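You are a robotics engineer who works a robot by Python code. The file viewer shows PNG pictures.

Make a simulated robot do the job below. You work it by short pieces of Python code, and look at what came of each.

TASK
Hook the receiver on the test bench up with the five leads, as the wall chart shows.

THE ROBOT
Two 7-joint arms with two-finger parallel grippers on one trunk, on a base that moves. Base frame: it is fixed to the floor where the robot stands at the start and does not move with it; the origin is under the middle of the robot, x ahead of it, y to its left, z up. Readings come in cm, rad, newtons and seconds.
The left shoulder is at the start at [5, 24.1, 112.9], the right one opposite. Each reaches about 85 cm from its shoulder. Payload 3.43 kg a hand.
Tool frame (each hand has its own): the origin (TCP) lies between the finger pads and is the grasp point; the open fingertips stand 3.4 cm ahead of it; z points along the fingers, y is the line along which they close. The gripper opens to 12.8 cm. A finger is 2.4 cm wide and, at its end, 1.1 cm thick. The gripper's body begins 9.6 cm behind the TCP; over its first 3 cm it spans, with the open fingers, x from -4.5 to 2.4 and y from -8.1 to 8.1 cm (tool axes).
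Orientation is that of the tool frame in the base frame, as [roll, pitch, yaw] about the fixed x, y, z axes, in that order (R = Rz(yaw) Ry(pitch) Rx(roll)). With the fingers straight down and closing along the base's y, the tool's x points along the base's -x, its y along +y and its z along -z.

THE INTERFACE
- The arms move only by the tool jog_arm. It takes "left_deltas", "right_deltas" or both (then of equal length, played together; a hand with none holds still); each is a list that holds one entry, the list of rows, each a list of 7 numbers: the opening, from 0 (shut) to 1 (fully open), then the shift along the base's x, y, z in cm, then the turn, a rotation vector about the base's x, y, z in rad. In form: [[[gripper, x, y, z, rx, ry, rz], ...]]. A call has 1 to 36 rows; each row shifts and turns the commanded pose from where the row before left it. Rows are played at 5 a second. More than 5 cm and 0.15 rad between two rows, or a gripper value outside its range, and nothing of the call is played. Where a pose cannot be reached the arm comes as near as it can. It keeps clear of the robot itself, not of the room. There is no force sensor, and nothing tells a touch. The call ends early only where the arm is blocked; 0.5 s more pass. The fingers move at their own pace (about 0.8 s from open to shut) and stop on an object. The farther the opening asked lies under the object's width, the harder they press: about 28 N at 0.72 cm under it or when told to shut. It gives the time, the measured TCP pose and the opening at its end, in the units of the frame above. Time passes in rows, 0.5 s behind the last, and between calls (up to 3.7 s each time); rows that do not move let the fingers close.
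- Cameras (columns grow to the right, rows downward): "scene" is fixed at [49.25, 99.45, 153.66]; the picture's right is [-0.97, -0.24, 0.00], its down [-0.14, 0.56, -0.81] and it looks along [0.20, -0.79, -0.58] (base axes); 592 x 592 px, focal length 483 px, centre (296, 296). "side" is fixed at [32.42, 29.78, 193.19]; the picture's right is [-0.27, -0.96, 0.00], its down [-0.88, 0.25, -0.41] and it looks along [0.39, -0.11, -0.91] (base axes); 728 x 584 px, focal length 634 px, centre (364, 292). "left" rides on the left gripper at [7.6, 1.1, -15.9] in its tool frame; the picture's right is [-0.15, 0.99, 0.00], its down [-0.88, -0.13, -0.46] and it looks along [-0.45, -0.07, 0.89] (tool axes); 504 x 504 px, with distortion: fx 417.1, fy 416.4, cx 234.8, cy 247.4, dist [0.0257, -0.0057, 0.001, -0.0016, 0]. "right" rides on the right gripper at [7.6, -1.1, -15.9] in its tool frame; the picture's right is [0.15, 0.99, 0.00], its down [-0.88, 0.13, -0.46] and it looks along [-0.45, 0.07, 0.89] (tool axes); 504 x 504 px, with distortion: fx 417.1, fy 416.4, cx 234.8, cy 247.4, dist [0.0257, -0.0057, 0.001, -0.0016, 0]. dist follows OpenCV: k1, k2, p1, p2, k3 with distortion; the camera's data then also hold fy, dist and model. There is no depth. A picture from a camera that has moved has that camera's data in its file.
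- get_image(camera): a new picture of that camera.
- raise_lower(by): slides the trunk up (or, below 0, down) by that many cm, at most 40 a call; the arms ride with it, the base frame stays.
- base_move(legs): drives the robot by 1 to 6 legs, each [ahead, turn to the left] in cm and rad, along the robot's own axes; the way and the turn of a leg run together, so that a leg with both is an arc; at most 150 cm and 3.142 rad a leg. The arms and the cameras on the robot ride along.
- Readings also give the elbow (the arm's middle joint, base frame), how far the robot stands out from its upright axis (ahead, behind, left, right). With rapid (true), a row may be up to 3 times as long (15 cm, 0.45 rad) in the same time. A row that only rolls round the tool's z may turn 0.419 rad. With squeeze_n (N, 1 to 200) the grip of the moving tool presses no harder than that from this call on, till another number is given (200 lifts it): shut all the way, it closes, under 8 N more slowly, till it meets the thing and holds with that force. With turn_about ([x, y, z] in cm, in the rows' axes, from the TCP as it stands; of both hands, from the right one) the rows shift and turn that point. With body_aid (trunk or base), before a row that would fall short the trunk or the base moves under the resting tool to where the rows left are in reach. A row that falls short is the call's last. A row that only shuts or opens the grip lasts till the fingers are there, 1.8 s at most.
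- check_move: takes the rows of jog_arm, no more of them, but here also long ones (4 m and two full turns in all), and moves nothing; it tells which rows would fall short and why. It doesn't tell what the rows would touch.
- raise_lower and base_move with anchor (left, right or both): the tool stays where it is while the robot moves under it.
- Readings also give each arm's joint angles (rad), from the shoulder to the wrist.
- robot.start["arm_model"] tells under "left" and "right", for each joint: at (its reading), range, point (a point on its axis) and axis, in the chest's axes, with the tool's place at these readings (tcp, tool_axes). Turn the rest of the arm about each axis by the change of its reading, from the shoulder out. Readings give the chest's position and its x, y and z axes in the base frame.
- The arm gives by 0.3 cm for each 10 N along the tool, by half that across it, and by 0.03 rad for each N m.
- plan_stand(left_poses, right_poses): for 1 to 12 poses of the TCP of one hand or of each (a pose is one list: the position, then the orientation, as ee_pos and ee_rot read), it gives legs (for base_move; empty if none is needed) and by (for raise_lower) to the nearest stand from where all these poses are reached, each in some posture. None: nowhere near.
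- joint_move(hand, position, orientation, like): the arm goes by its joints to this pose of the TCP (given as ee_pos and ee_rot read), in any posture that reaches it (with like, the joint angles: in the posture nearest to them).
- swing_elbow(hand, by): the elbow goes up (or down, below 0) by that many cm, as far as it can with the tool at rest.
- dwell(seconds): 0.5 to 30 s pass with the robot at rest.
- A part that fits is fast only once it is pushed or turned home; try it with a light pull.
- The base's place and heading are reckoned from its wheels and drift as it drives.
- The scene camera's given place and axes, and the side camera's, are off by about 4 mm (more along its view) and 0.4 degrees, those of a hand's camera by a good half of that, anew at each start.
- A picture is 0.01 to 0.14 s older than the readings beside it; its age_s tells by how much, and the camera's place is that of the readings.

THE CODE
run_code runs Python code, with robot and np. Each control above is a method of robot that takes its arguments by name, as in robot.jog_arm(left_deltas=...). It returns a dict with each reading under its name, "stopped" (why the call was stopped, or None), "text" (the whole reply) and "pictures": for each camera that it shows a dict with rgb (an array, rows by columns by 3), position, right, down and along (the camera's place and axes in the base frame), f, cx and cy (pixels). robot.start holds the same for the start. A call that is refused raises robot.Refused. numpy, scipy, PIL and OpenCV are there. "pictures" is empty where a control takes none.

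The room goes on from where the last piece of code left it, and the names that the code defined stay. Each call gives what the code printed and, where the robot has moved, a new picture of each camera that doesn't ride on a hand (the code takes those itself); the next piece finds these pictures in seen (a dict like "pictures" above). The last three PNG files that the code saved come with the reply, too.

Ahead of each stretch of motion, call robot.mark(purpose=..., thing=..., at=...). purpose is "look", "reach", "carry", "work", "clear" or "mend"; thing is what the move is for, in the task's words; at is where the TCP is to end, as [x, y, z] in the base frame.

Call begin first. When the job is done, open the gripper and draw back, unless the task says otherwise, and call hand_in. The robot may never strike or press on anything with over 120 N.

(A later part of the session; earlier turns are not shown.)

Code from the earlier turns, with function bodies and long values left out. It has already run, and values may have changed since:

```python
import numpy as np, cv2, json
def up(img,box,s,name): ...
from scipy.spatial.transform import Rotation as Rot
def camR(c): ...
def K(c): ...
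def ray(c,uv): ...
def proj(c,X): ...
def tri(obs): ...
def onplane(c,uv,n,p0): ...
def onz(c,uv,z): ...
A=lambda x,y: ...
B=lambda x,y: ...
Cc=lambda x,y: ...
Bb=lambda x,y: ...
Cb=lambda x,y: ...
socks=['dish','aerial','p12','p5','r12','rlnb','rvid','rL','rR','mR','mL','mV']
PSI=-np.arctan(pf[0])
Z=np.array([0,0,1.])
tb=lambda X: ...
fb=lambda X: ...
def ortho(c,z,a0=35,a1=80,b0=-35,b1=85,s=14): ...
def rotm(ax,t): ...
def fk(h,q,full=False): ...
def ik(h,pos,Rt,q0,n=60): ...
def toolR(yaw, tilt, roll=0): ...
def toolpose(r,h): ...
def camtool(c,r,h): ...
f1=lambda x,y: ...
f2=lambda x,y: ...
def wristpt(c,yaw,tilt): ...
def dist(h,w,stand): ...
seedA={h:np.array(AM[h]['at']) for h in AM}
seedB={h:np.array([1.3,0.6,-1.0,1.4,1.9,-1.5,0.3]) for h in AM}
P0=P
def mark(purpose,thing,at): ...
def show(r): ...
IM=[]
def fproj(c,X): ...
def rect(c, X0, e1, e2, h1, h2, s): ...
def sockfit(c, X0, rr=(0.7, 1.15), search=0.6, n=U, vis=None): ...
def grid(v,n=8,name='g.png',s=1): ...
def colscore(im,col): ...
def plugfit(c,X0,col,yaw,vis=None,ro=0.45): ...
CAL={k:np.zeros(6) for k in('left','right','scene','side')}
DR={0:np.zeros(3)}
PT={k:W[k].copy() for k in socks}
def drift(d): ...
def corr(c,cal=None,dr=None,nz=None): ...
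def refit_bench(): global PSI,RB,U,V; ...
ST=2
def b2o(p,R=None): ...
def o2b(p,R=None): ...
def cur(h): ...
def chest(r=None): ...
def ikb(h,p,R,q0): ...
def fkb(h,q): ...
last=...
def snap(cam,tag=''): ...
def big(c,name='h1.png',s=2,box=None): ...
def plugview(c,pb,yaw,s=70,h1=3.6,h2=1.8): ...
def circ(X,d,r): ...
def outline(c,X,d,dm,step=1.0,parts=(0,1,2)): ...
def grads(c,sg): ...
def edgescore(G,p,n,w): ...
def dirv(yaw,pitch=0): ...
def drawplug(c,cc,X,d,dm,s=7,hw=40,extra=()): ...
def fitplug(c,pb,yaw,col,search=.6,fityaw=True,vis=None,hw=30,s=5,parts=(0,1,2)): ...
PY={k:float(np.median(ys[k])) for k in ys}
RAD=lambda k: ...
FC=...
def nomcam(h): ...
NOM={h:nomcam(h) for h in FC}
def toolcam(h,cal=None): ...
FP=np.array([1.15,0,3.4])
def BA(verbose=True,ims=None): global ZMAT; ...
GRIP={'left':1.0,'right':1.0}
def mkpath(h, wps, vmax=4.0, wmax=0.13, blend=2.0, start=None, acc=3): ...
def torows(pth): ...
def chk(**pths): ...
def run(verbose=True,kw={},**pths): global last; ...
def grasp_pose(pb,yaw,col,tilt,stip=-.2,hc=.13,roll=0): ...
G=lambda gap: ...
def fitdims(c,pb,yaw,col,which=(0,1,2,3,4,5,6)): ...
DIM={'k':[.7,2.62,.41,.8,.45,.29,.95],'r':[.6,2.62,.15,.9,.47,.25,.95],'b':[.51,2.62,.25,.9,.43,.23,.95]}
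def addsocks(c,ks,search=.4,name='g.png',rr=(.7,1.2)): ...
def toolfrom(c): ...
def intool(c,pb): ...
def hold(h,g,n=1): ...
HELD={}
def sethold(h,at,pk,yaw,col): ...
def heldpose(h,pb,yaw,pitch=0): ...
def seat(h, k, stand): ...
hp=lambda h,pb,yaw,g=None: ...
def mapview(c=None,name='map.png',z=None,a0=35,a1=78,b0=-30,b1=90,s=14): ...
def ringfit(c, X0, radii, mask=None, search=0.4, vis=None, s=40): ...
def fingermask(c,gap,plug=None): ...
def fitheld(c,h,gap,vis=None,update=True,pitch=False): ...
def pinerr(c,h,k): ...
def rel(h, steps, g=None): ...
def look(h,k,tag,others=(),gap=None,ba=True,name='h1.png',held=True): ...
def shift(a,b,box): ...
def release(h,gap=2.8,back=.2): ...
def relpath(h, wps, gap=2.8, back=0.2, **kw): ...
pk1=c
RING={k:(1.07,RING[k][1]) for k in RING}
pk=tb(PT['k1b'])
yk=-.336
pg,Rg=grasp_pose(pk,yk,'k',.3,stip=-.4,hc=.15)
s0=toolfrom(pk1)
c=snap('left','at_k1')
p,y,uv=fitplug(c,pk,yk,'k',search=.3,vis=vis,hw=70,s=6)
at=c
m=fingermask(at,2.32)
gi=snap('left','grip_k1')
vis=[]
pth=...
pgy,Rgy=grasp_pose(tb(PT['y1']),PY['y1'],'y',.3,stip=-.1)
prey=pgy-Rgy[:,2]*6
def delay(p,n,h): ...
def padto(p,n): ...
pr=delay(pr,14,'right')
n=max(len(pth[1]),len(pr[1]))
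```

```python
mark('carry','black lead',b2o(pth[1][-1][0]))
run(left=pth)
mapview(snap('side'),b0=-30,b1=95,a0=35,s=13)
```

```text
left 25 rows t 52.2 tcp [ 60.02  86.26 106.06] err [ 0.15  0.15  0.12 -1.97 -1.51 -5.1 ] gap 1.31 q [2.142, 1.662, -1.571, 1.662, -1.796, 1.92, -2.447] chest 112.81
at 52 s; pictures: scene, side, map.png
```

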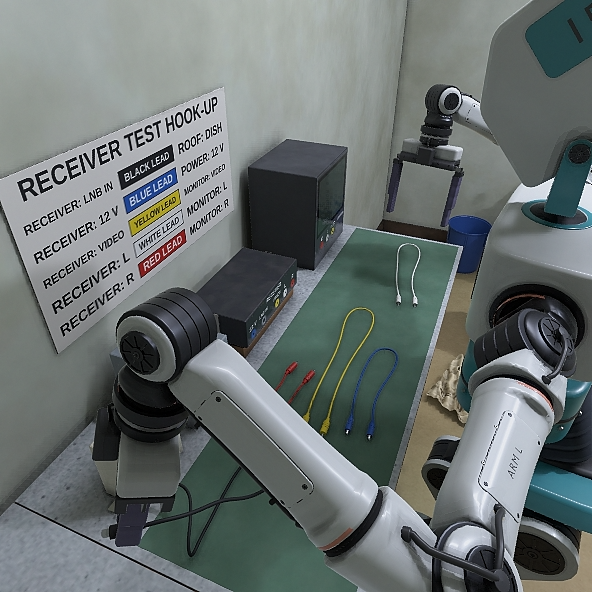

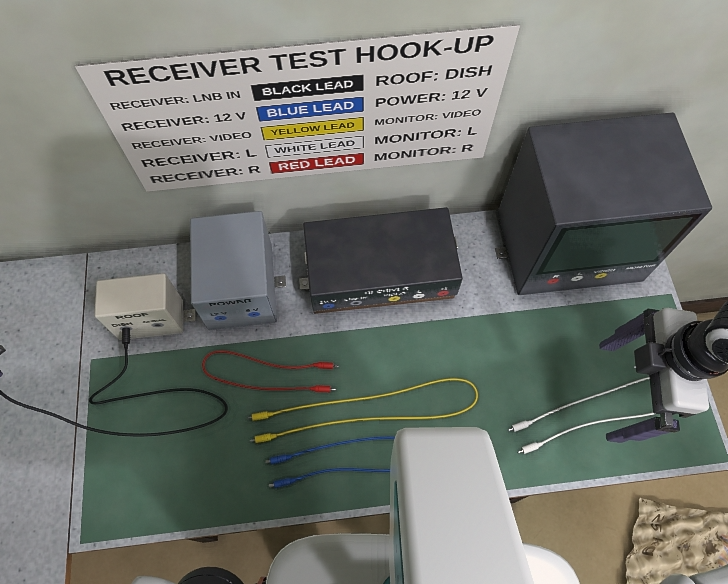

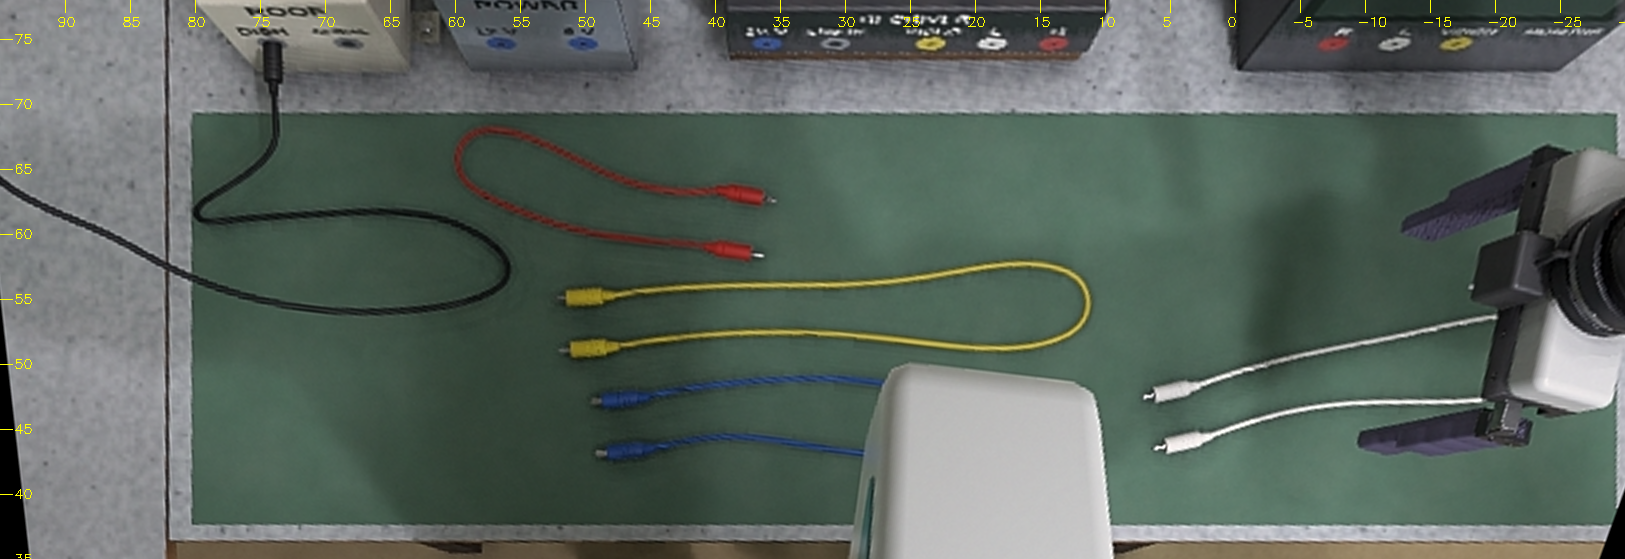

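```python
pr=mkpath('right',[(prey+[-2,-10,5],Rgy,G(3.2)),(prey,Rgy,G(2.6))],blend=4)
mark('reach','yellow lead',b2o(pgy))
run(right=pr)
c=snap('right','pre_y1');big(c)
def fitplugs(c,keys,search=.45,hw=35,name='g.png',gap=None):
    vis=[];out={}
    for k in keys:
        p,y,uv=fitplug(c,tb(PT[k]),PY[k],k[0],search=search,vis=vis,hw=hw,s=6);out[k]=(p,y,uv);print(k,p,round(y,3),'was',tb(PT[k]),round(PY[k],3))
    grid(vis,len(vis),name);return out
o=fitplugs(c,['y1','y2','b1','b2'])
```

```text
right 16 rows t 56.3 tcp [55.59 47.18 91.32] err [ 0.27  0.06 -0.1   1.77  3.56  4.63] gap 3.0 q [1.497, -0.279, -1.454, 1.243, 1.548, -1.389, -0.29] chest 112.81
y1 [55.21 50.1  82.57] 1.632 was [55.13 49.99 82.57] 1.636
y2 [51.26 49.73 82.57] 1.648 was [51.13 49.7  82.57] 1.643
b1 [47.34 47.32 82.5 ] 1.654 was [47.31 47.26 82.5 ] 1.658
b2 [43.34 46.95 82.49] 1.652 was [43.32 46.89 82.49] 1.659
at 56 s; pictures: scene, side, h1.png, g.png
```

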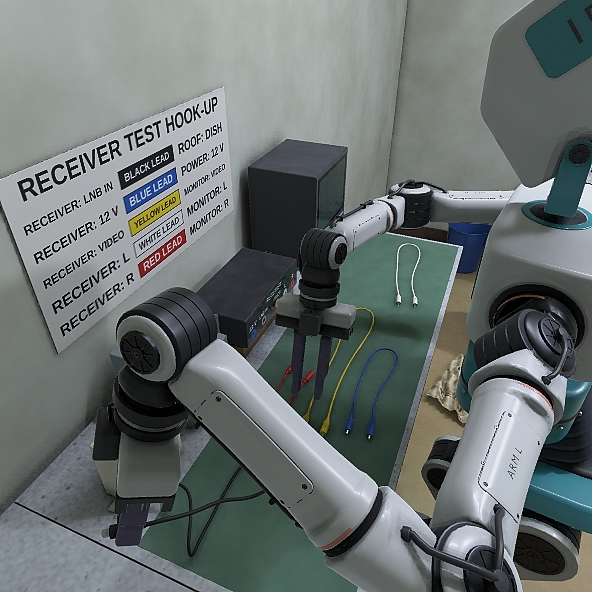

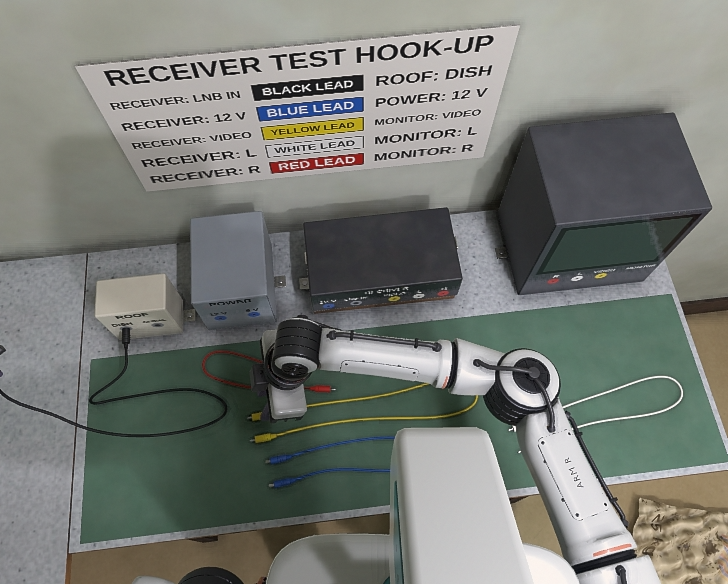

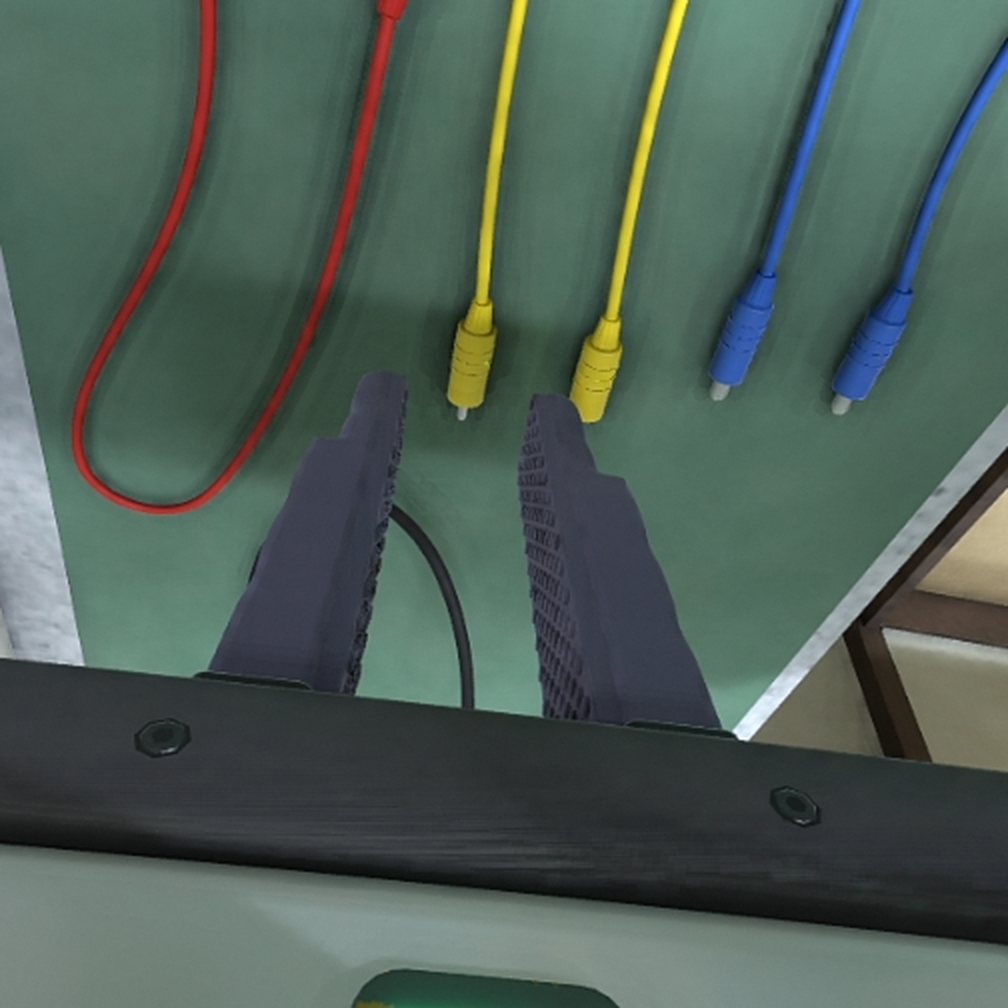

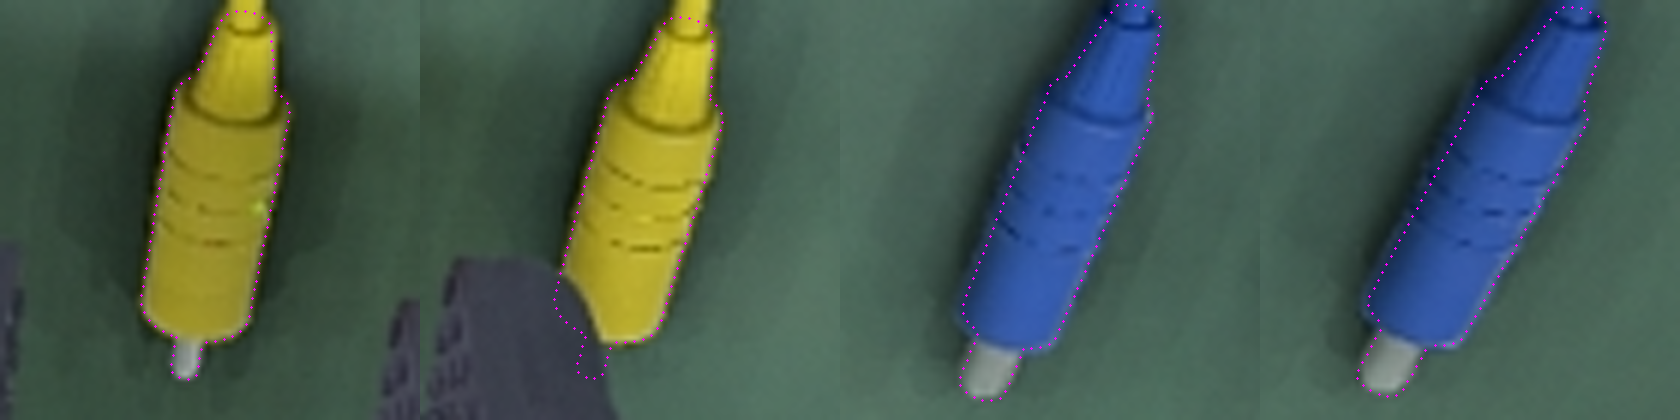

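```python
for k in('y1','b1','b2'): print(k,fitdims(c,o[k][0],o[k][1],k[0]))
DIM['b']=[.54,2.62,.26,.92,.46,.24,.95]
o=fitplugs(c,['y1','b1','b2'],search=.15)
for k in o: c['obs'][k]=o[k][2]
BA(1)
def descend(h,key,c,tilt,stip=-.1,hc=.14,gap=2.6,others=(),rings=()):
    pk=tb(PT[key]);pg,Rg=grasp_pose(pk,PY[key],key[0],tilt,stip=stip,hc=hc)
    run(**{h:mkpath(h,[(pg,Rg,G(gap))],vmax=2,start=toolfrom(c))})
    a=snap(h,'at_'+key);o=fitplugs(a,[key]+list(others),search=.3,hw=50)
    for k in o:a['obs'][k]=o[k][2]
    m=fingermask(a,gap)
    for j in rings: a['obs'][j],x=ringfit(a,PT[j],RING[j],m)
    BA(1);print('in tool',intool(a,tb(PT[key])),'wanted',Rg.T@(pk-pg));big(a,'h1.png',1.5);return a
at=descend('right','y1',c,.3,others=['b1','b2'])
```

```text
y1 (array([55.21, 50.1 , 82.57]), np.float64(1.6306528634817483), array([0.6 , 2.63, 0.15, 0.88, 0.45, 0.28, 0.96]))
b1 (array([47.36, 47.34, 82.5 ]), np.float64(1.6542105432395577), array([0.55, 2.63, 0.25, 0.84, 0.42, 0.21, 0.98]))
b2 (array([43.38, 46.99, 82.49]), np.float64(1.6634964344749799), array([0.57, 2.58, 0.25, 0.85, 0.48, 0.28, 0.87]))
y1 [55.21 50.1  82.57] 1.632 was [55.13 49.99 82.57] 1.636
b1 [47.37 47.3  82.5 ] 1.661 was [47.31 47.26 82.5 ] 1.658
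b2 [43.38 46.9  82.49] 1.665 was [43.32 46.89 82.49] 1.659
right pre_y1 3 rms 0.56 worst y1 1.1 nz [-0.06 -0.02 -0.02 -0.18  0.61 -0.49]
left [ 0.19  0.08 -0.72] [-0.47  0.64  1.38] sd [0.03 0.04 0.07] [1.29 1.21 1.  ]
right [ 0.23 -0.14 -0.42] [ 2.8  -4.53  1.16] sd [0.04 0.04 0.07] [1.37 1.3  1.09]
{0: array([0., 0., 0.]), 1: array([-0.37,  0.5 ,  8.37]), 2: array([-0.38,  0.28,  4.83])} -0.1522 FP [1.17 0.09 3.4 ] ZMAT 81.96 zsock 87.43 zsd 0.06
right 5 rows t 57.4 tcp [55.19 48.41 87.6 ] err [-0.03 -0.49  1.9   4.15 -2.22 -4.11] gap 2.6 q [1.463, -0.307, -1.548, 1.218, 1.532, -1.293, -0.278] chest 112.86
y1 [55.09 50.02 82.57] 1.629 was [55.15 50.   82.57] 1.636
b1 [47.3  47.23 82.5 ] 1.667 was [47.33 47.24 82.5 ] 1.658
b2 [43.32 46.84 82.49] 1.663 was [43.34 46.87 82.49] 1.659
right at_y1 3 rms 0.31 worst y1 0.5 nz [ 0.03 -0.    0.01 -0.04  0.27 -0.43]
left [ 0.19  0.08 -0.73] [-0.44  0.66  1.33] sd [0.03 0.04 0.07] [1.29 1.21 1.  ]
right [ 0.22 -0.14 -0.43] [ 2.7  -4.25  1.27] sd [0.04 0.04 0.07] [1.35 1.29 1.07]
{0: array([0., 0., 0.]), 1: array([-0.37,  0.5 ,  8.58]), 2: array([-0.38,  0.28,  4.8 ])} -0.1522 FP [1.17 0.09 3.4 ] ZMAT 81.97 zsock 87.44 zsd 0.06
in tool [-0.12 -0.05  5.22] wanted [-0.13  0.    3.32]
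at 57 s; pictures: scene, side, g.png, h1.png
```

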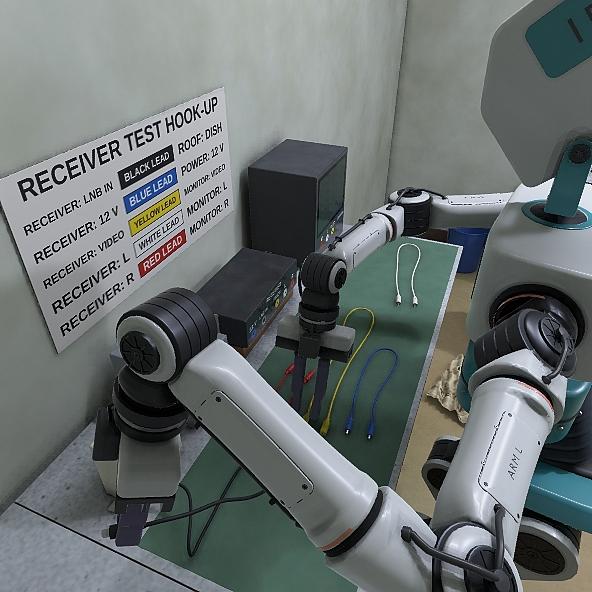

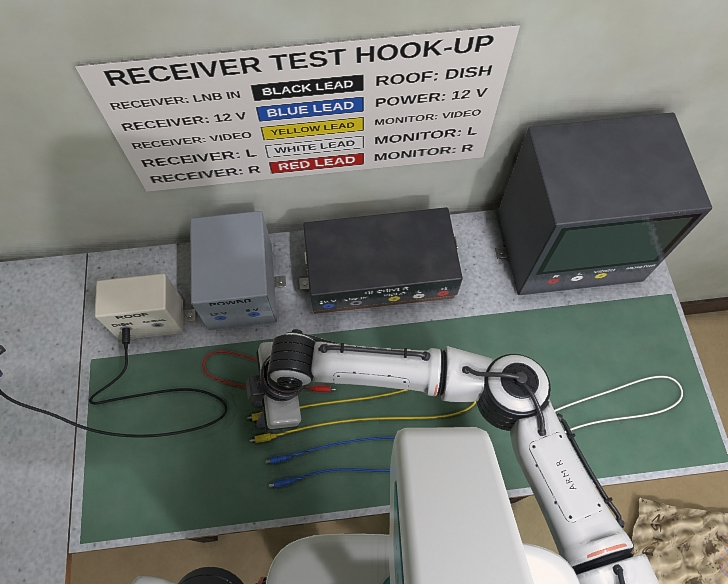

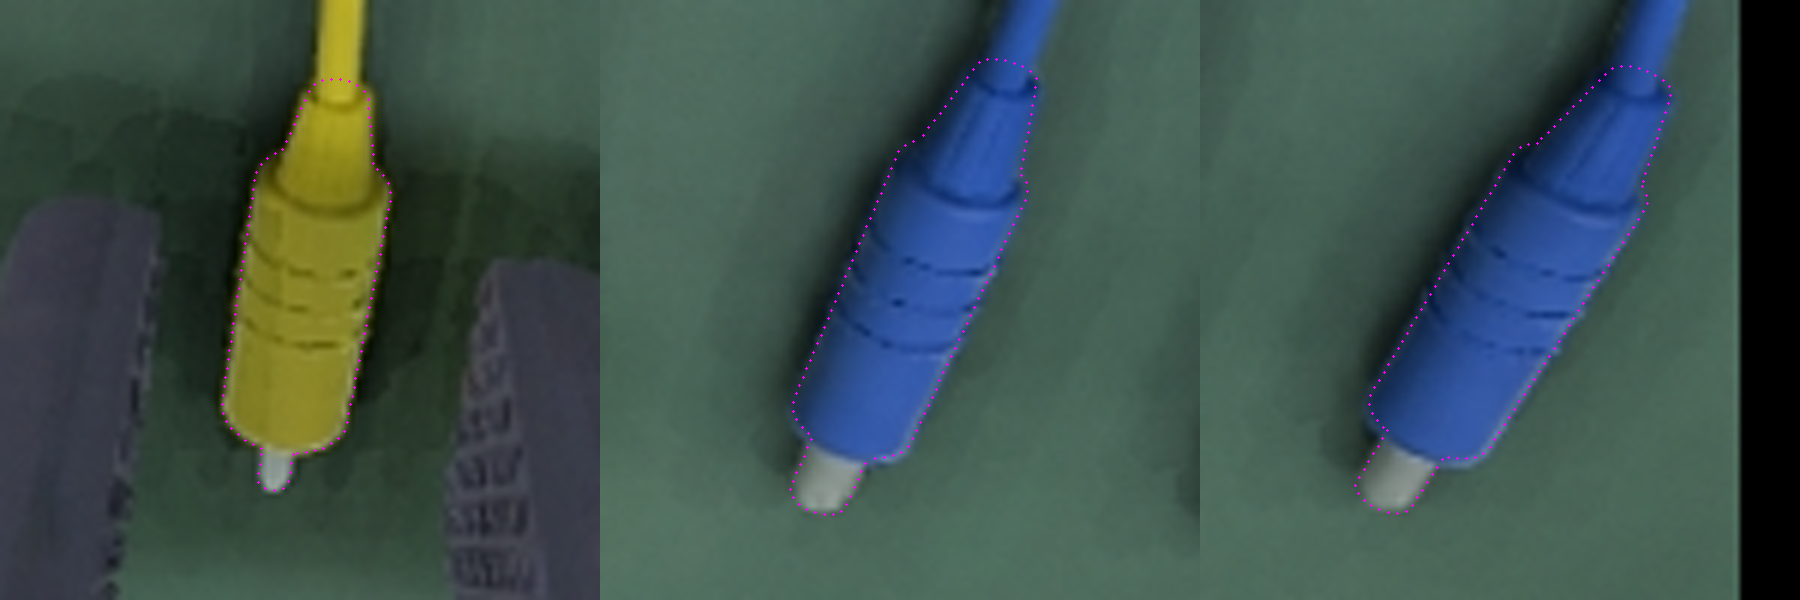

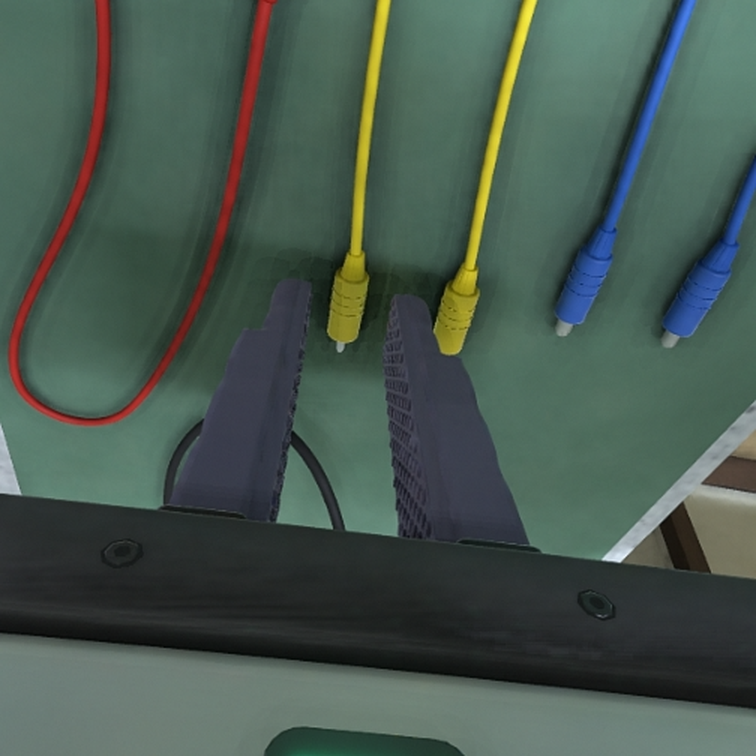

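```python
print(last['text'])
pk=tb(PT['y1']);pg,Rg=grasp_pose(pk,PY['y1'],'y',.3,stip=-.1,hc=.14)
chk(right=mkpath('right',[(pg,Rg,G(2.6))],vmax=2,start=toolfrom(at)))
```

```text
clock: 57.4
left_ee_pos: [73.04, 75.76, 106.05]
left_ee_rot: [-3.141, 0.3, -2.664]
left_finger_gap: 1.3
left_joint angles: [2.142, 1.662, -1.571, 1.663, -1.796, 1.92, -2.447]
left_elbow: [42.31, 78.42, 112.21]
right_ee_pos: [62.37, 39.19, 87.6]
right_ee_rot: [-3.139, 0.304, -1.666]
right_finger_gap: 2.6
right_joint angles: [1.463, -0.307, -1.548, 1.218, 1.532, -1.293, -0.278]
right_elbow: [48.9, 4.71, 109.69]
right hand out of reach, approached as far as the arm can: row 4 (row 4: the arm would meet the robot's body; short by 1.3 cm and 0.0 rad)
right joints allow a turn about the tool's z of: [0.524, -2.618]
trunk travel left (down, up): [-30.0, 10.1]
robot x, y, heading: [20.87, 27.38, -0.314]
stands out: [43.4, 28.0, 66.2, 30.5]
chest position: [21.12, 27.45, 112.86]
chest axes: [[0.9506, -0.3104, 0.0], [0.3104, 0.9506, 0.0], [0.0, 0.0, 1.0]]
right hand would fall short: row 1, 2, 3 (row 1: the arm would meet the robot's body; short by 0.4 cm and 0.0 rad; no clear posture reaches the last pose from here; it does with the tool turned by [-0.017, -0.244, -0.07] rad about the base axes; with body_aid the robot looks for a place from which the rows are in reach)
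at 57 s; pictures: scene, side
```

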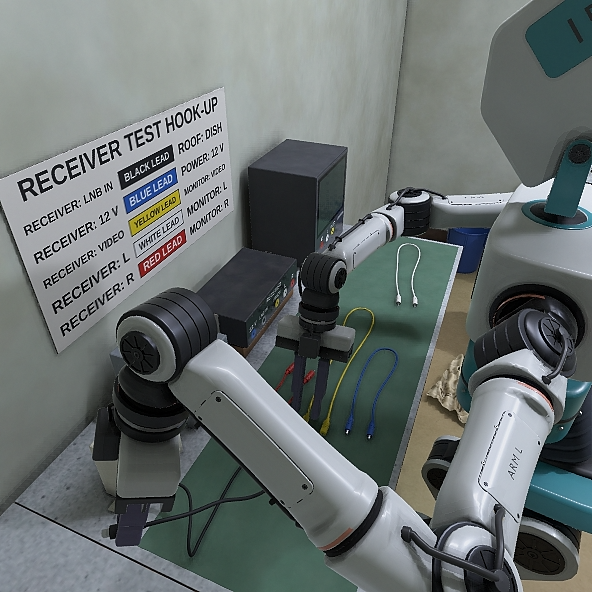

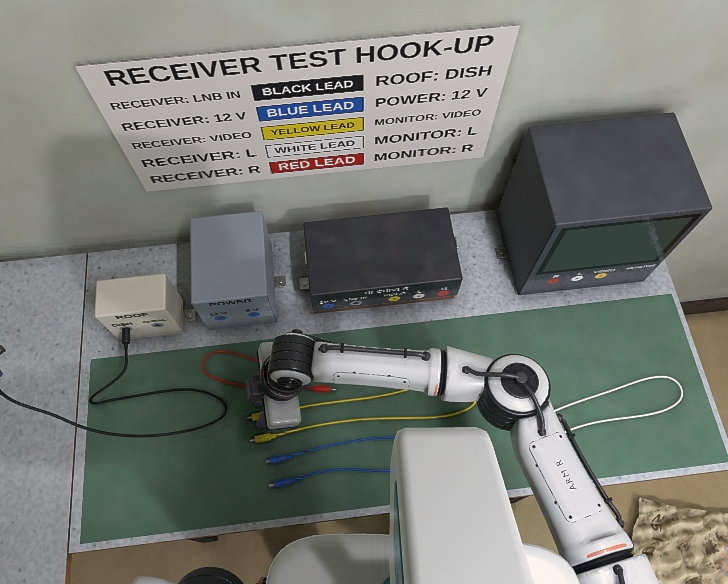

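```python
cb=o2b(last['chest position']);hd0=last['robot x, y, heading'][2]+DR[ST][2]-PSI;print(cb,hd0)
def ikst(h,p,R,hd,q0,ch=None):
    Rs=rotm(Z,hd);ch=cb if ch is None else np.array(ch);q,e,ps=ik(h,Rs.T@(p-ch),Rs.T@R,q0,150);pp,RR=fk(h,q)
    return q,round(e,2),round(Rot.from_matrix(RR@(Rs.T@R).T).magnitude(),3),ps[3]
qB=np.array([1.5,0,-1.5,1.2,1.4,-1.7,2.5])
for hd in(0.05,.15,.25,.35):
    print('heading',hd)
    for k,t in(('rn',.3),('rf',.2)):
        p,R=grasp_pose(tb(PT[k]),PY[k],'r',t);print(' ',k,ikst('right',p,R,hd,qB))
    for k in('mV','rvid'):
        p,R=grasp_pose(tb(PT[k])-[1.4,0,0],0,'r',.3);print(' ',k,ikst('right',p,R,hd,seedB['right']))
    p,R=grasp_pose(tb(PT['rlnb'])-[1.4,0,0],0,'r',.3);print('  rlnb L',ikst('left',p,R,hd,seedA['left']))
    p,R=grasp_pose(tb(PT['b2']),PY['b2'],'b',.2);print('  b2 L',ikst('left',p,R,hd,np.array([1.68,.67,-1.89,2.42,-1.66,1.55,.18])))
```

```text
[ 16.29  30.37 112.86] -0.15702441304992984
heading 0.05
  rn (array([ 1.44, -0.26, -1.54,  1.01,  1.41, -1.85,  3.  ]), np.float64(0.0), 0.064, array([ 34.18, -14.18,  -3.84]))
  rf (array([ 1.42, -0.18, -1.48,  1.  ,  1.35, -1.78,  2.96]), np.float64(0.0), 0.0, array([ 34.82, -16.52,  -4.23]))
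  mV (array([ 1.14,  1.28, -1.03,  1.59,  1.36, -1.42,  0.32]), np.float64(0.0), 0.0, array([ 15.11, -53.29,  -3.46]))
  rvid (array([ 1.54,  0.46, -1.52,  1.67,  1.26, -1.52,  1.26]), np.float64(0.0), 0.0, array([ 33.67, -36.06,  -0.89]))
  rlnb L (array([ 1.73,  0.12, -1.77,  1.41, -1.68,  1.32, -1.87]), np.float64(0.0), 0.0, array([35.69, 25.94,  4.43]))
  b2 L (array([ 1.73,  0.53, -1.89,  2.34, -1.58,  1.5 ,  0.25]), np.float64(0.0), 0.0, array([32.39, 38.23,  3.89]))
heading 0.15
  rn (array([ 1.51, -0.11, -1.64,  1.16,  1.55, -1.79,  3.  ]), np.float64(0.01), 0.173, array([ 35.52, -18.7 ,  -2.05]))
  rf (array([ 1.43, -0.02, -1.49,  1.16,  1.39, -1.79,  3.  ]), np.float64(0.0), 0.059, array([ 35.66, -21.4 ,  -4.23]))
  mV (array([ 0.86,  1.46, -0.79,  1.67,  1.41, -1.37,  0.33]), np.float64(0.0), 0.0, array([  9.6 , -54.77,  -2.08]))
  rvid (array([ 1.53,  0.61, -1.51,  1.78,  1.26, -1.54,  1.32]), np.float64(0.0), 0.0, array([ 31.59, -40.16,  -0.95]))
  rlnb L (array([ 1.71, -0.02, -1.76,  1.28, -1.66,  1.31, -1.96]), np.float64(0.0), 0.0, array([35.69, 21.51,  4.03]))
  b2 L (array([ 1.76,  0.42, -1.89,  2.25, -1.56,  1.47,  0.17]), np.float64(0.0), 0.0, array([33.68, 35.06,  4.75]))
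heading 0.25
  rn (array([ 1.7 , -0.  , -1.9 ,  1.3 ,  1.82, -1.59,  3.  ]), np.float64(0.01), 0.242, array([ 35.83, -22.19,   3.28]))
  rf (array([ 1.43,  0.13, -1.5 ,  1.3 ,  1.43, -1.78,  3.  ]), np.float64(0.01), 0.152, array([ 35.72, -26.2 ,  -4.14]))
  mV (array([ 0.55,  1.74, -0.67,  1.74,  1.6 , -1.15,  0.34]), np.float64(0.0), 0.0, array([  4.26, -54.89,   4.23]))
  rvid (array([ 1.51,  0.76, -1.49,  1.89,  1.25, -1.56,  1.37]), np.float64(0.0), 0.0, array([ 28.87, -43.97,  -1.19]))
  rlnb L (array([ 1.7 , -0.16, -1.74,  1.14, -1.64,  1.3 , -2.05]), np.float64(0.0), 0.0, array([35.06, 17.09,  3.47]))
  b2 L (array([ 1.77,  0.31, -1.89,  2.17, -1.54,  1.45,  0.09]), np.float64(0.0), 0.0, array([34.6 , 31.88,  5.34]))
heading 0.35
  rn (array([ 1.92,  0.03, -2.2 ,  1.43,  2.1 , -1.35,  3.  ]), np.float64(0.03), 0.234, array([ 34.6 , -23.54,   9.42]))
  rf (array([ 1.48,  0.29, -1.57,  1.44,  1.5 , -1.73,  3.  ]), np.float64(0.01), 0.24, array([ 35.18, -30.91,  -2.86]))
  mV (array([ 0.82,  1.91, -1.04,  1.79,  1.67, -1.06,  0.3 ]), np.float64(0.0), 0.0, array([ -0.68, -53.93,   6.63]))
  rvid (array([ 1.48,  0.91, -1.46,  1.99,  1.24, -1.59,  1.41]), np.float64(0.0), 0.0, array([ 25.52, -47.39,  -1.57]))
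  rlnb L (array([ 1.68, -0.31, -1.72,  0.99, -1.63,  1.3 , -2.16]), np.float64(0.0), 0.0, array([33.76, 12.7 ,  2.78]))
  b2 L (array([ 1.78,  0.21, -1.89,  2.09, -1.52,  1.44,  0.01]), np.float64(0.0), 0.0, array([35.18, 28.74,  5.7 ]))
at 57 s; pictures: none, as the robot has not moved
```

```python
mark('reach','yellow lead',b2o(pg))
r=robot.base_move(legs=[[0,0.26]],anchor='both');last=r;print(r['text'])
ST=3;DR[3]=DR[2].copy()
print(cur('left')[0],cur('right')[0])
c=snap('right','at_y1b');o=fitplugs(c,['y1','b1','b2'],search=.9,hw=50);big(c,'h1.png',1.5)
```

```text
clock: 60.4
left_ee_pos: [73.22, 75.59, 106.17]
left_ee_rot: [3.14, 0.3, -2.659]
left_finger_gap: 1.3
left_joint angles: [1.993, 1.248, -1.616, 1.494, -1.679, 1.719, -2.395]
left_elbow: [39.7, 79.32, 117.51]
right_ee_pos: [62.41, 39.0, 87.6]
right_ee_rot: [-3.141, 0.302, -1.666]
right_finger_gap: 2.6
right_joint angles: [1.471, 0.021, -1.555, 1.508, 1.484, -1.276, -0.049]
right_elbow: [55.6, 2.37, 109.84]
trunk travel left (down, up): [-30.3, 9.9]
robot x, y, heading: [21.18, 27.68, -0.057]
stands out: [52.1, 28.0, 58.4, 29.4]
chest position: [21.06, 27.33, 113.16]
chest axes: [[0.9982, -0.0597, 0.0001], [0.0597, 0.9982, 0.0], [-0.0001, 0.0, 1.0]]
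[ 60.23  86.06 106.17] [55.27 48.23 87.6 ]
y1 [55.27 49.92 82.59] 1.626 was [55.14 50.   82.59] 1.636
b1 [47.43 47.14 82.51] 1.662 was [47.32 47.25 82.51] 1.658
b2 [43.43 46.78 82.5 ] 1.66 was [43.33 46.87 82.5 ] 1.659
at 61 s; pictures: scene, side, g.png, h1.png
```

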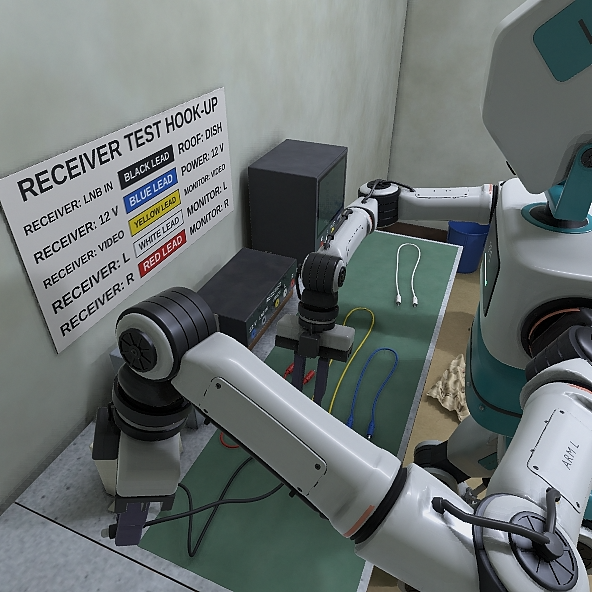

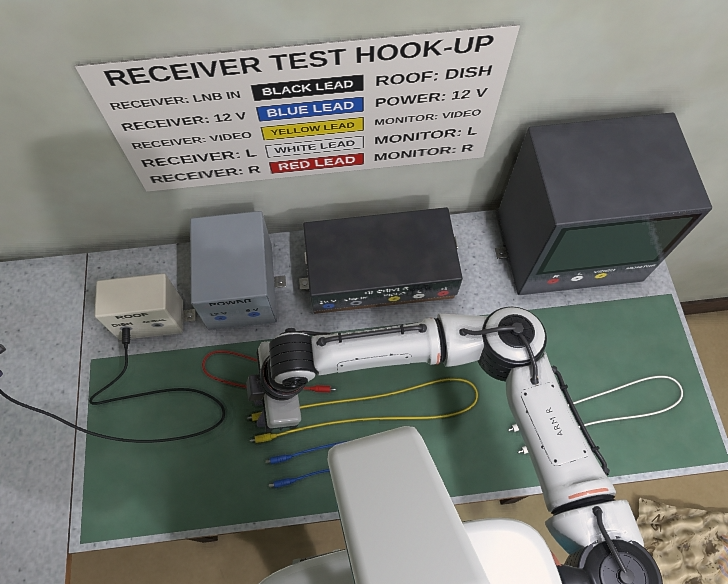

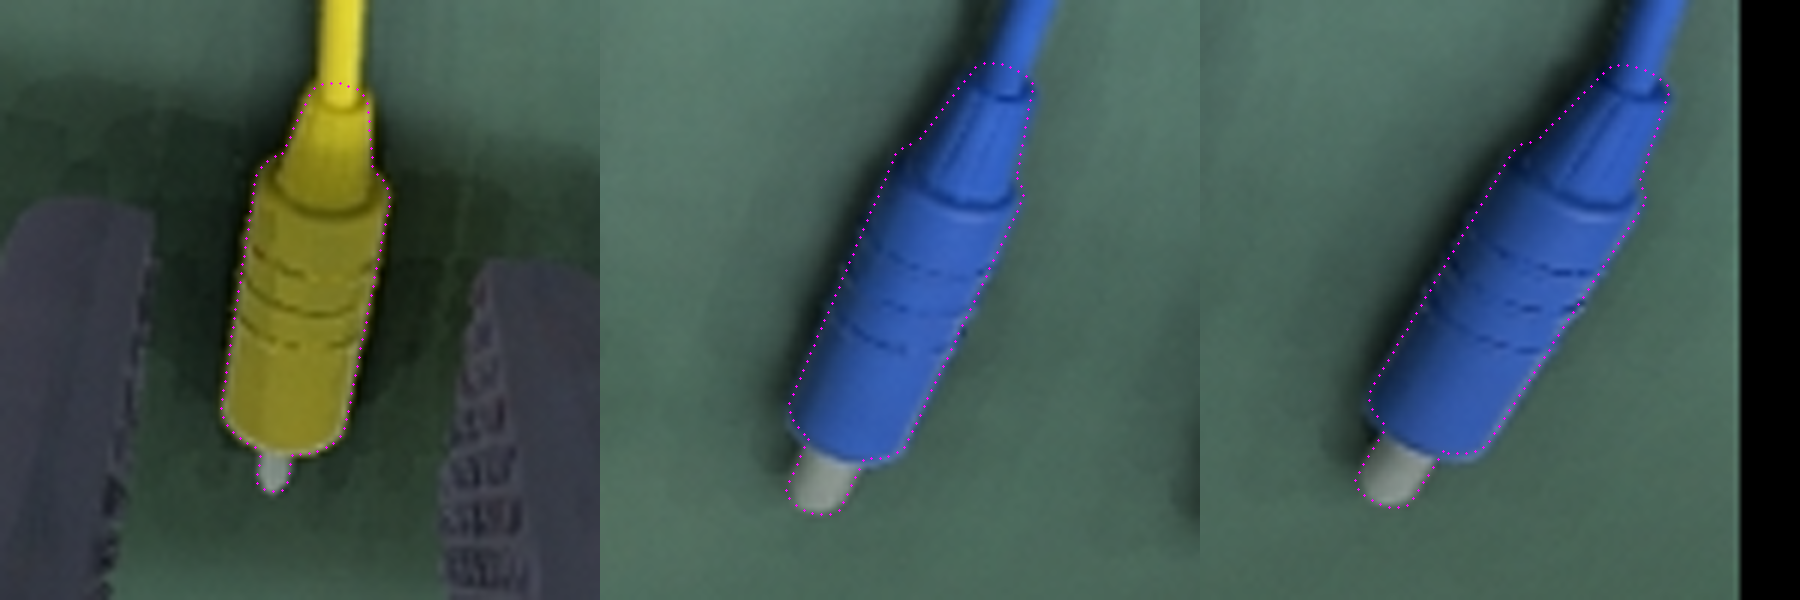

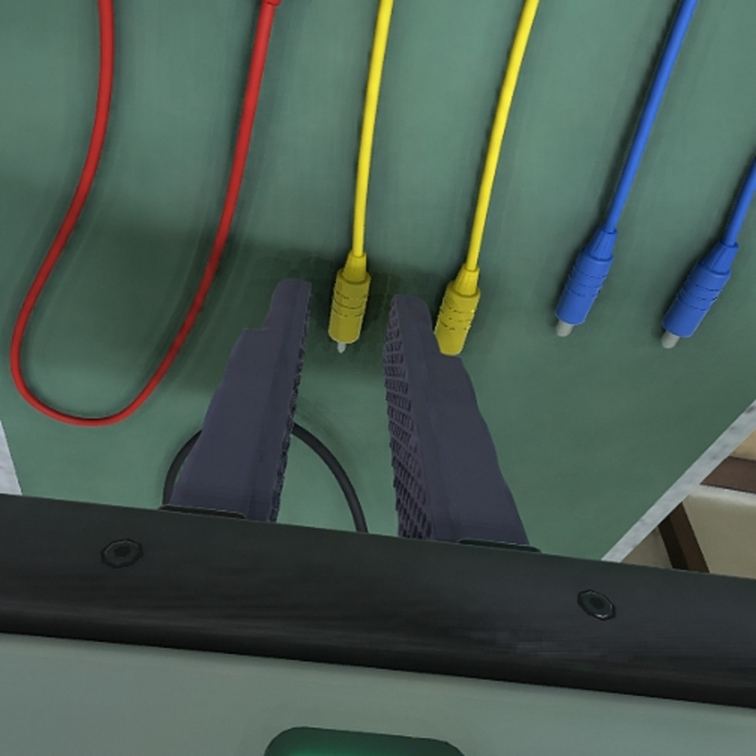

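```python
import scipy.sparse as sps
def BA(verbose=True):
    ims=[c for c in list(P0.values())+IM if c.get('obs')]
    for h in FC: NOM[h]=nomcam(h)
    names=[k for k in PT if any(k in c['obs'] for c in ims)];sts=sorted({c['st'] for c in ims if c['cam'] in('left','right')}-{0})
    hi=[c for c in ims if c['cam'] in('left','right')];cams=list(CAL)
    x=np.r_[np.concatenate([CAL[k] for k in cams]),np.concatenate([DR[s] for s in sts]),np.concatenate([PT[k] for k in names]),np.concatenate([c.get('nz',np.zeros(6)) for c in hi]),FP]
    o1=24;o2=o1+3*len(sts);o3=o2+3*len(names);N=len(x)
    ic={k:np.arange(6*i,6*i+6) for i,k in enumerate(cams)};isd={s:np.arange(o1+3*i,o1+3*i+3) for i,s in enumerate(sts)}
    ip={k:np.arange(o2+3*i,o2+3*i+3) for i,k in enumerate(names)};inz={id(c):np.arange(o3+6*i,o3+6*i+6) for i,c in enumerate(hi)};ifp=np.arange(N-3,N)
    blocks=[]
    def imblock(c):
        hand=id(c) in inz;hs=hand and c['st'] in isd;ks=list(c['obs']);uv=np.array([c['obs'][k] for k in ks]);sg=np.array([(.2 if k in socks else .3)*(1 if hand else 1.3) for k in ks])[:,None]
        idx=np.concatenate([ic[c['cam']]]+[ip[k] for k in ks]+([inz[id(c)]] if hand else [])+([isd[c['st']]] if hs else []));n=6+3*len(ks)
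        return idx,lambda v:((fproj(corr(c,v[:6],v[n+6:] if hs else np.zeros(3),v[n:n+6] if hand else None),v[6:n].reshape(-1,3))-uv)/sg).ravel()
    for c in ims: blocks.append(imblock(c))
    for k in cams:
        s_=(0.22,0.004) if k in('left','right') else (0.4,0.007);blocks.append((ic[k],lambda v,s_=s_:v/np.array([s_[0],s_[0],s_[0]*1.5]+[s_[1]]*3)))
    blocks.append((ifp,lambda v:(v-[1.18,0,3.4])/[.05,.05,.06]))
    for h in FC: blocks.append((np.r_[ic[h],ifp],lambda v,h=h:((fproj(toolcam(h,v[:6]),[(v[6],-6.4-v[7],v[8]),(-v[6],-6.4-v[7],v[8]),(v[6],6.4+v[7],v[8]),(-v[6],6.4+v[7],v[8])])-FC[h])/.6).ravel()))
    for s in sts:
        if s<3: blocks.append((isd[s],lambda v:v/[2,2,.05]))
        else: blocks.append((np.r_[isd[s],isd[s-1]],lambda v:(v[:3]-v[3:])/[.25,.25,.005]))
    for v in inz.values(): blocks.append((v,lambda v:v/np.array([.05]*3+[.0012]*3)))
    def line(v):
        v=v.reshape(-1,3);m=v-v.mean(0);return np.r_[m[:,2]/.01,(m[:,1]*(m[:,0]@m[:,1])/(m[:,1]@m[:,1])-m[:,0])/.02]
    blocks.append((np.concatenate([ip[k] for k in socks]),line))
    pl=[k for k in names if k not in socks];rad=np.array([RAD(k) for k in pl])
    blocks.append((np.array([ip[k][2] for k in pl]),lambda v:(v-rad-(v-rad).mean())/.03))
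    for it in range(4):
        Hs=np.zeros((N,N));g=np.zeros(N)
        for idx,f in blocks:
            v=x[idx];r=f(v);J=np.array([(f(v+1e-5*e)-r)/1e-5 for e in np.eye(len(v))]).T;w=1/np.sqrt(1+(r/2)**2)
            Hs[np.ix_(idx,idx)]+=J.T@(w[:,None]*J);g[idx]+=J.T@(w*r)
        x=x-np.linalg.solve(Hs+1e-3*np.eye(N),g)
    for k in cams: CAL[k]=x[ic[k]]
    for s in sts: DR[s]=x[isd[s]]
    for k in names: PT[k]=x[ip[k]]
    for c in hi: c['nz']=x[inz[id(c)]]
    FP[:]=x[ifp];refit_bench()
    global ZMAT
    ZMAT=np.mean([PT[k][2]-RAD(k) for k in pl])
    if verbose:
        for c,(idx,f) in list(zip(ims,blocks))[-int(verbose):]:
            r=f(x[idx]);print(c['cam'],c['tag'],len(r)//2,'worst',list(c['obs'])[np.abs(r).argmax()//2],np.abs(r).max().round(1),'nz',np.r_[c['nz'][:3],c['nz'][3:]*1000])
        print('cal',CAL['left'][:3],CAL['right'][:3],'drift',np.r_[DR[ST][:2],DR[ST][2]*1000],'ZMAT',round(ZMAT,2),'zsock',PT['dish'][2].round(2))
for k in o: c['obs'][k]=o[k][2]
BA(1)
_run=run
def run(**k):
    r=_run(**k)
    for l in r['text'].split('\n'):
        if 'reach' in l or 'block' in l or 'short' in l: print('!!',l)
    return r
at=descend('right','y1',c,.3,others=['b1','b2'])
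```

```text
right at_y1b 3 worst b1 0.4 nz [-0.    0.   -0.02 -0.01 -0.02 -0.03]
cal [ 0.18  0.08 -0.74] [ 0.23 -0.14 -0.43] drift [-0.47  0.4   5.14] ZMAT 81.98 zsock 87.45
right 4 rows t 61.8 tcp [55.17 49.12 85.66] err [-0.05  0.22 -0.07  2.03 -0.44 -3.27] gap 2.6 q [1.44, -0.003, -1.576, 1.475, 1.456, -1.251, -0.058] chest 113.16
y1 [55.18 49.92 82.6 ] 1.627 was [55.15 50.   82.6 ] 1.636
b1 [47.44 47.17 82.52] 1.666 was [47.33 47.24 82.52] 1.658
b2 [43.49 46.86 82.51] 1.66 was [43.34 46.86 82.51] 1.659
right at_y1 3 worst b2 1.4 nz [-0.01 -0.02  0.12 -0.05  0.26  0.64]
cal [ 0.18  0.09 -0.74] [ 0.23 -0.12 -0.44] drift [-0.44  0.4   7.01] ZMAT 81.98 zsock 87.45
in tool [-0.04 -0.03  3.29] wanted [-0.13  0.    3.32]
at 62 s; pictures: scene, side, g.png, h1.png
```

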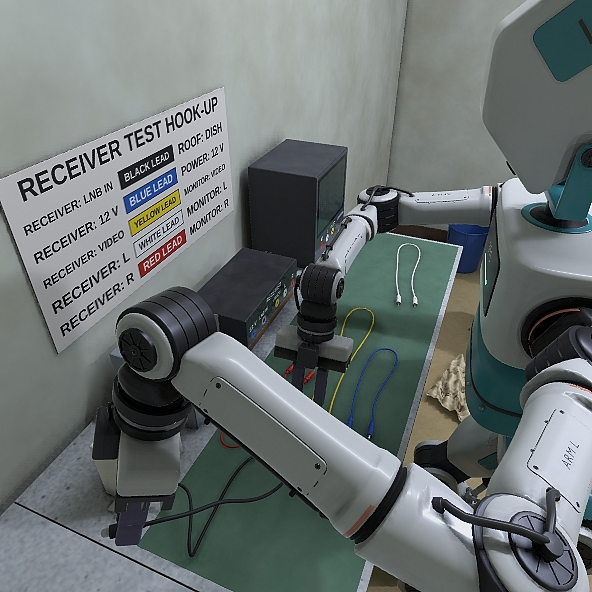

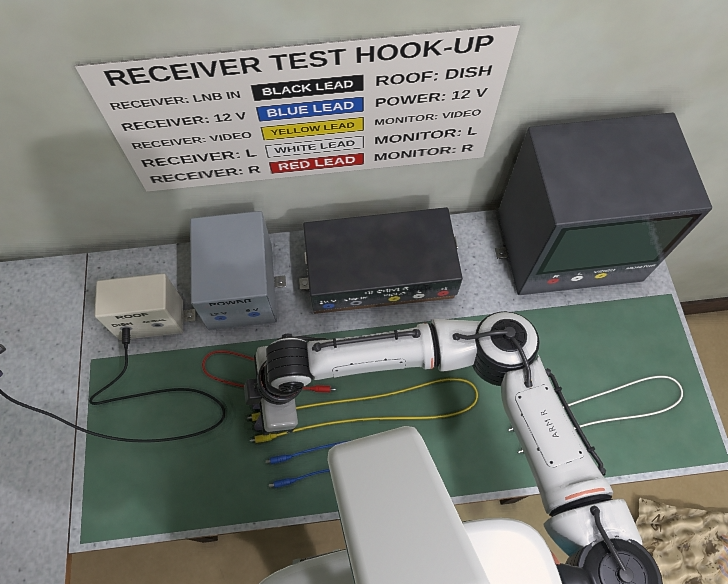

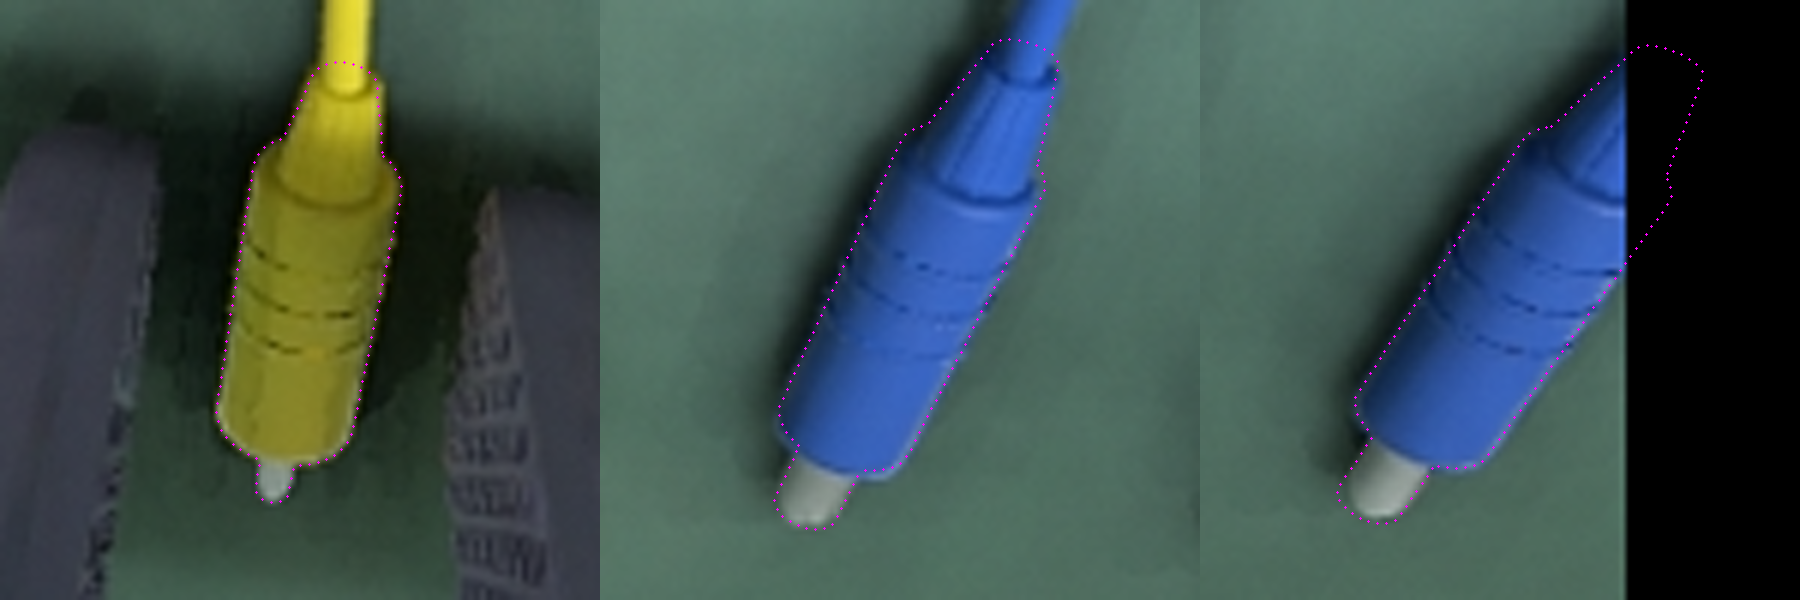

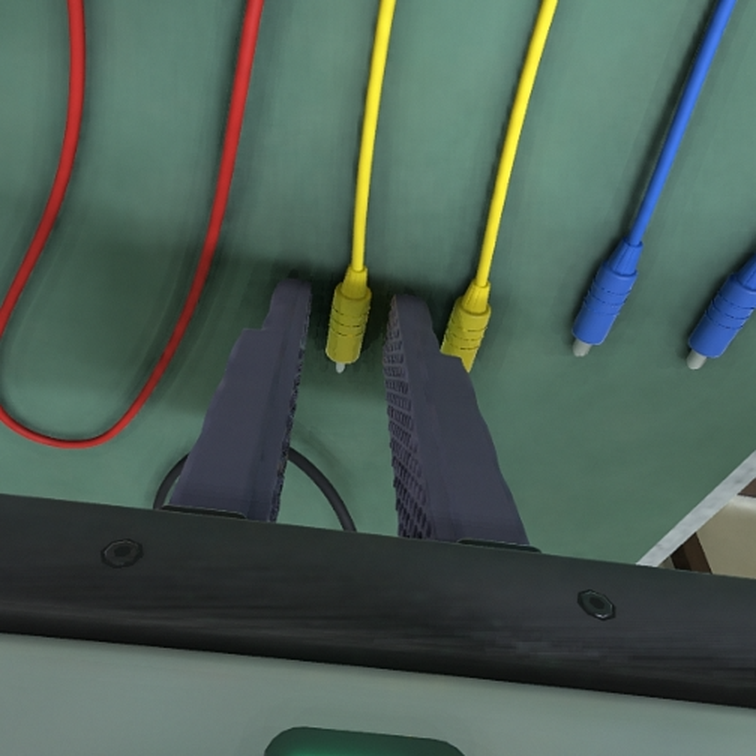

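```python
at['obs'].pop('b2');BA(0)
def grip(h,key,at,yaw=None):
    run(**{h:hold(h,0.0)});gi=snap(h,'grip_'+key);yaw=PY[key] if yaw is None else yaw
    sethold(h,at,tb(PT[key]),yaw,key[0]);HELD[h].update(at=at,key=key,yaw=yaw,img=gi)
    vis=[];fitheld(gi,h,last[h+'_finger_gap'],vis);grid(vis,1,'g0.png',.7)
grip('right','y1',at)
pth=mkpath('right',[hp('right',[55.5,48.5,87],1.63),hp('right',[59,36,99],1.25),hp('right',[64,18,101],.6),hp('right',[66,-4,94],.05),hp('right',[66.5,-14,88.5],0),hp('right',seat('right','mV',2.0),0)],vmax=3.2,blend=2.5)
chk(right=pth)
```

```text
right 1 rows t 62.5 tcp [55.15 49.13 85.65] err None gap 1.07 q [1.44, -0.003, -1.576, 1.475, 1.456, -1.251, -0.058] chest 113.16
held [-0.01  0.    3.24] [-0.95  0.    0.3 ] tilt 0.303
held shift [-0.01 -0.01 -0.  ] pc [-0.   -0.01  3.23] d [-0.95 -0.    0.3 ]
every row is in reach
at 63 s; pictures: scene, side, g0.png
```

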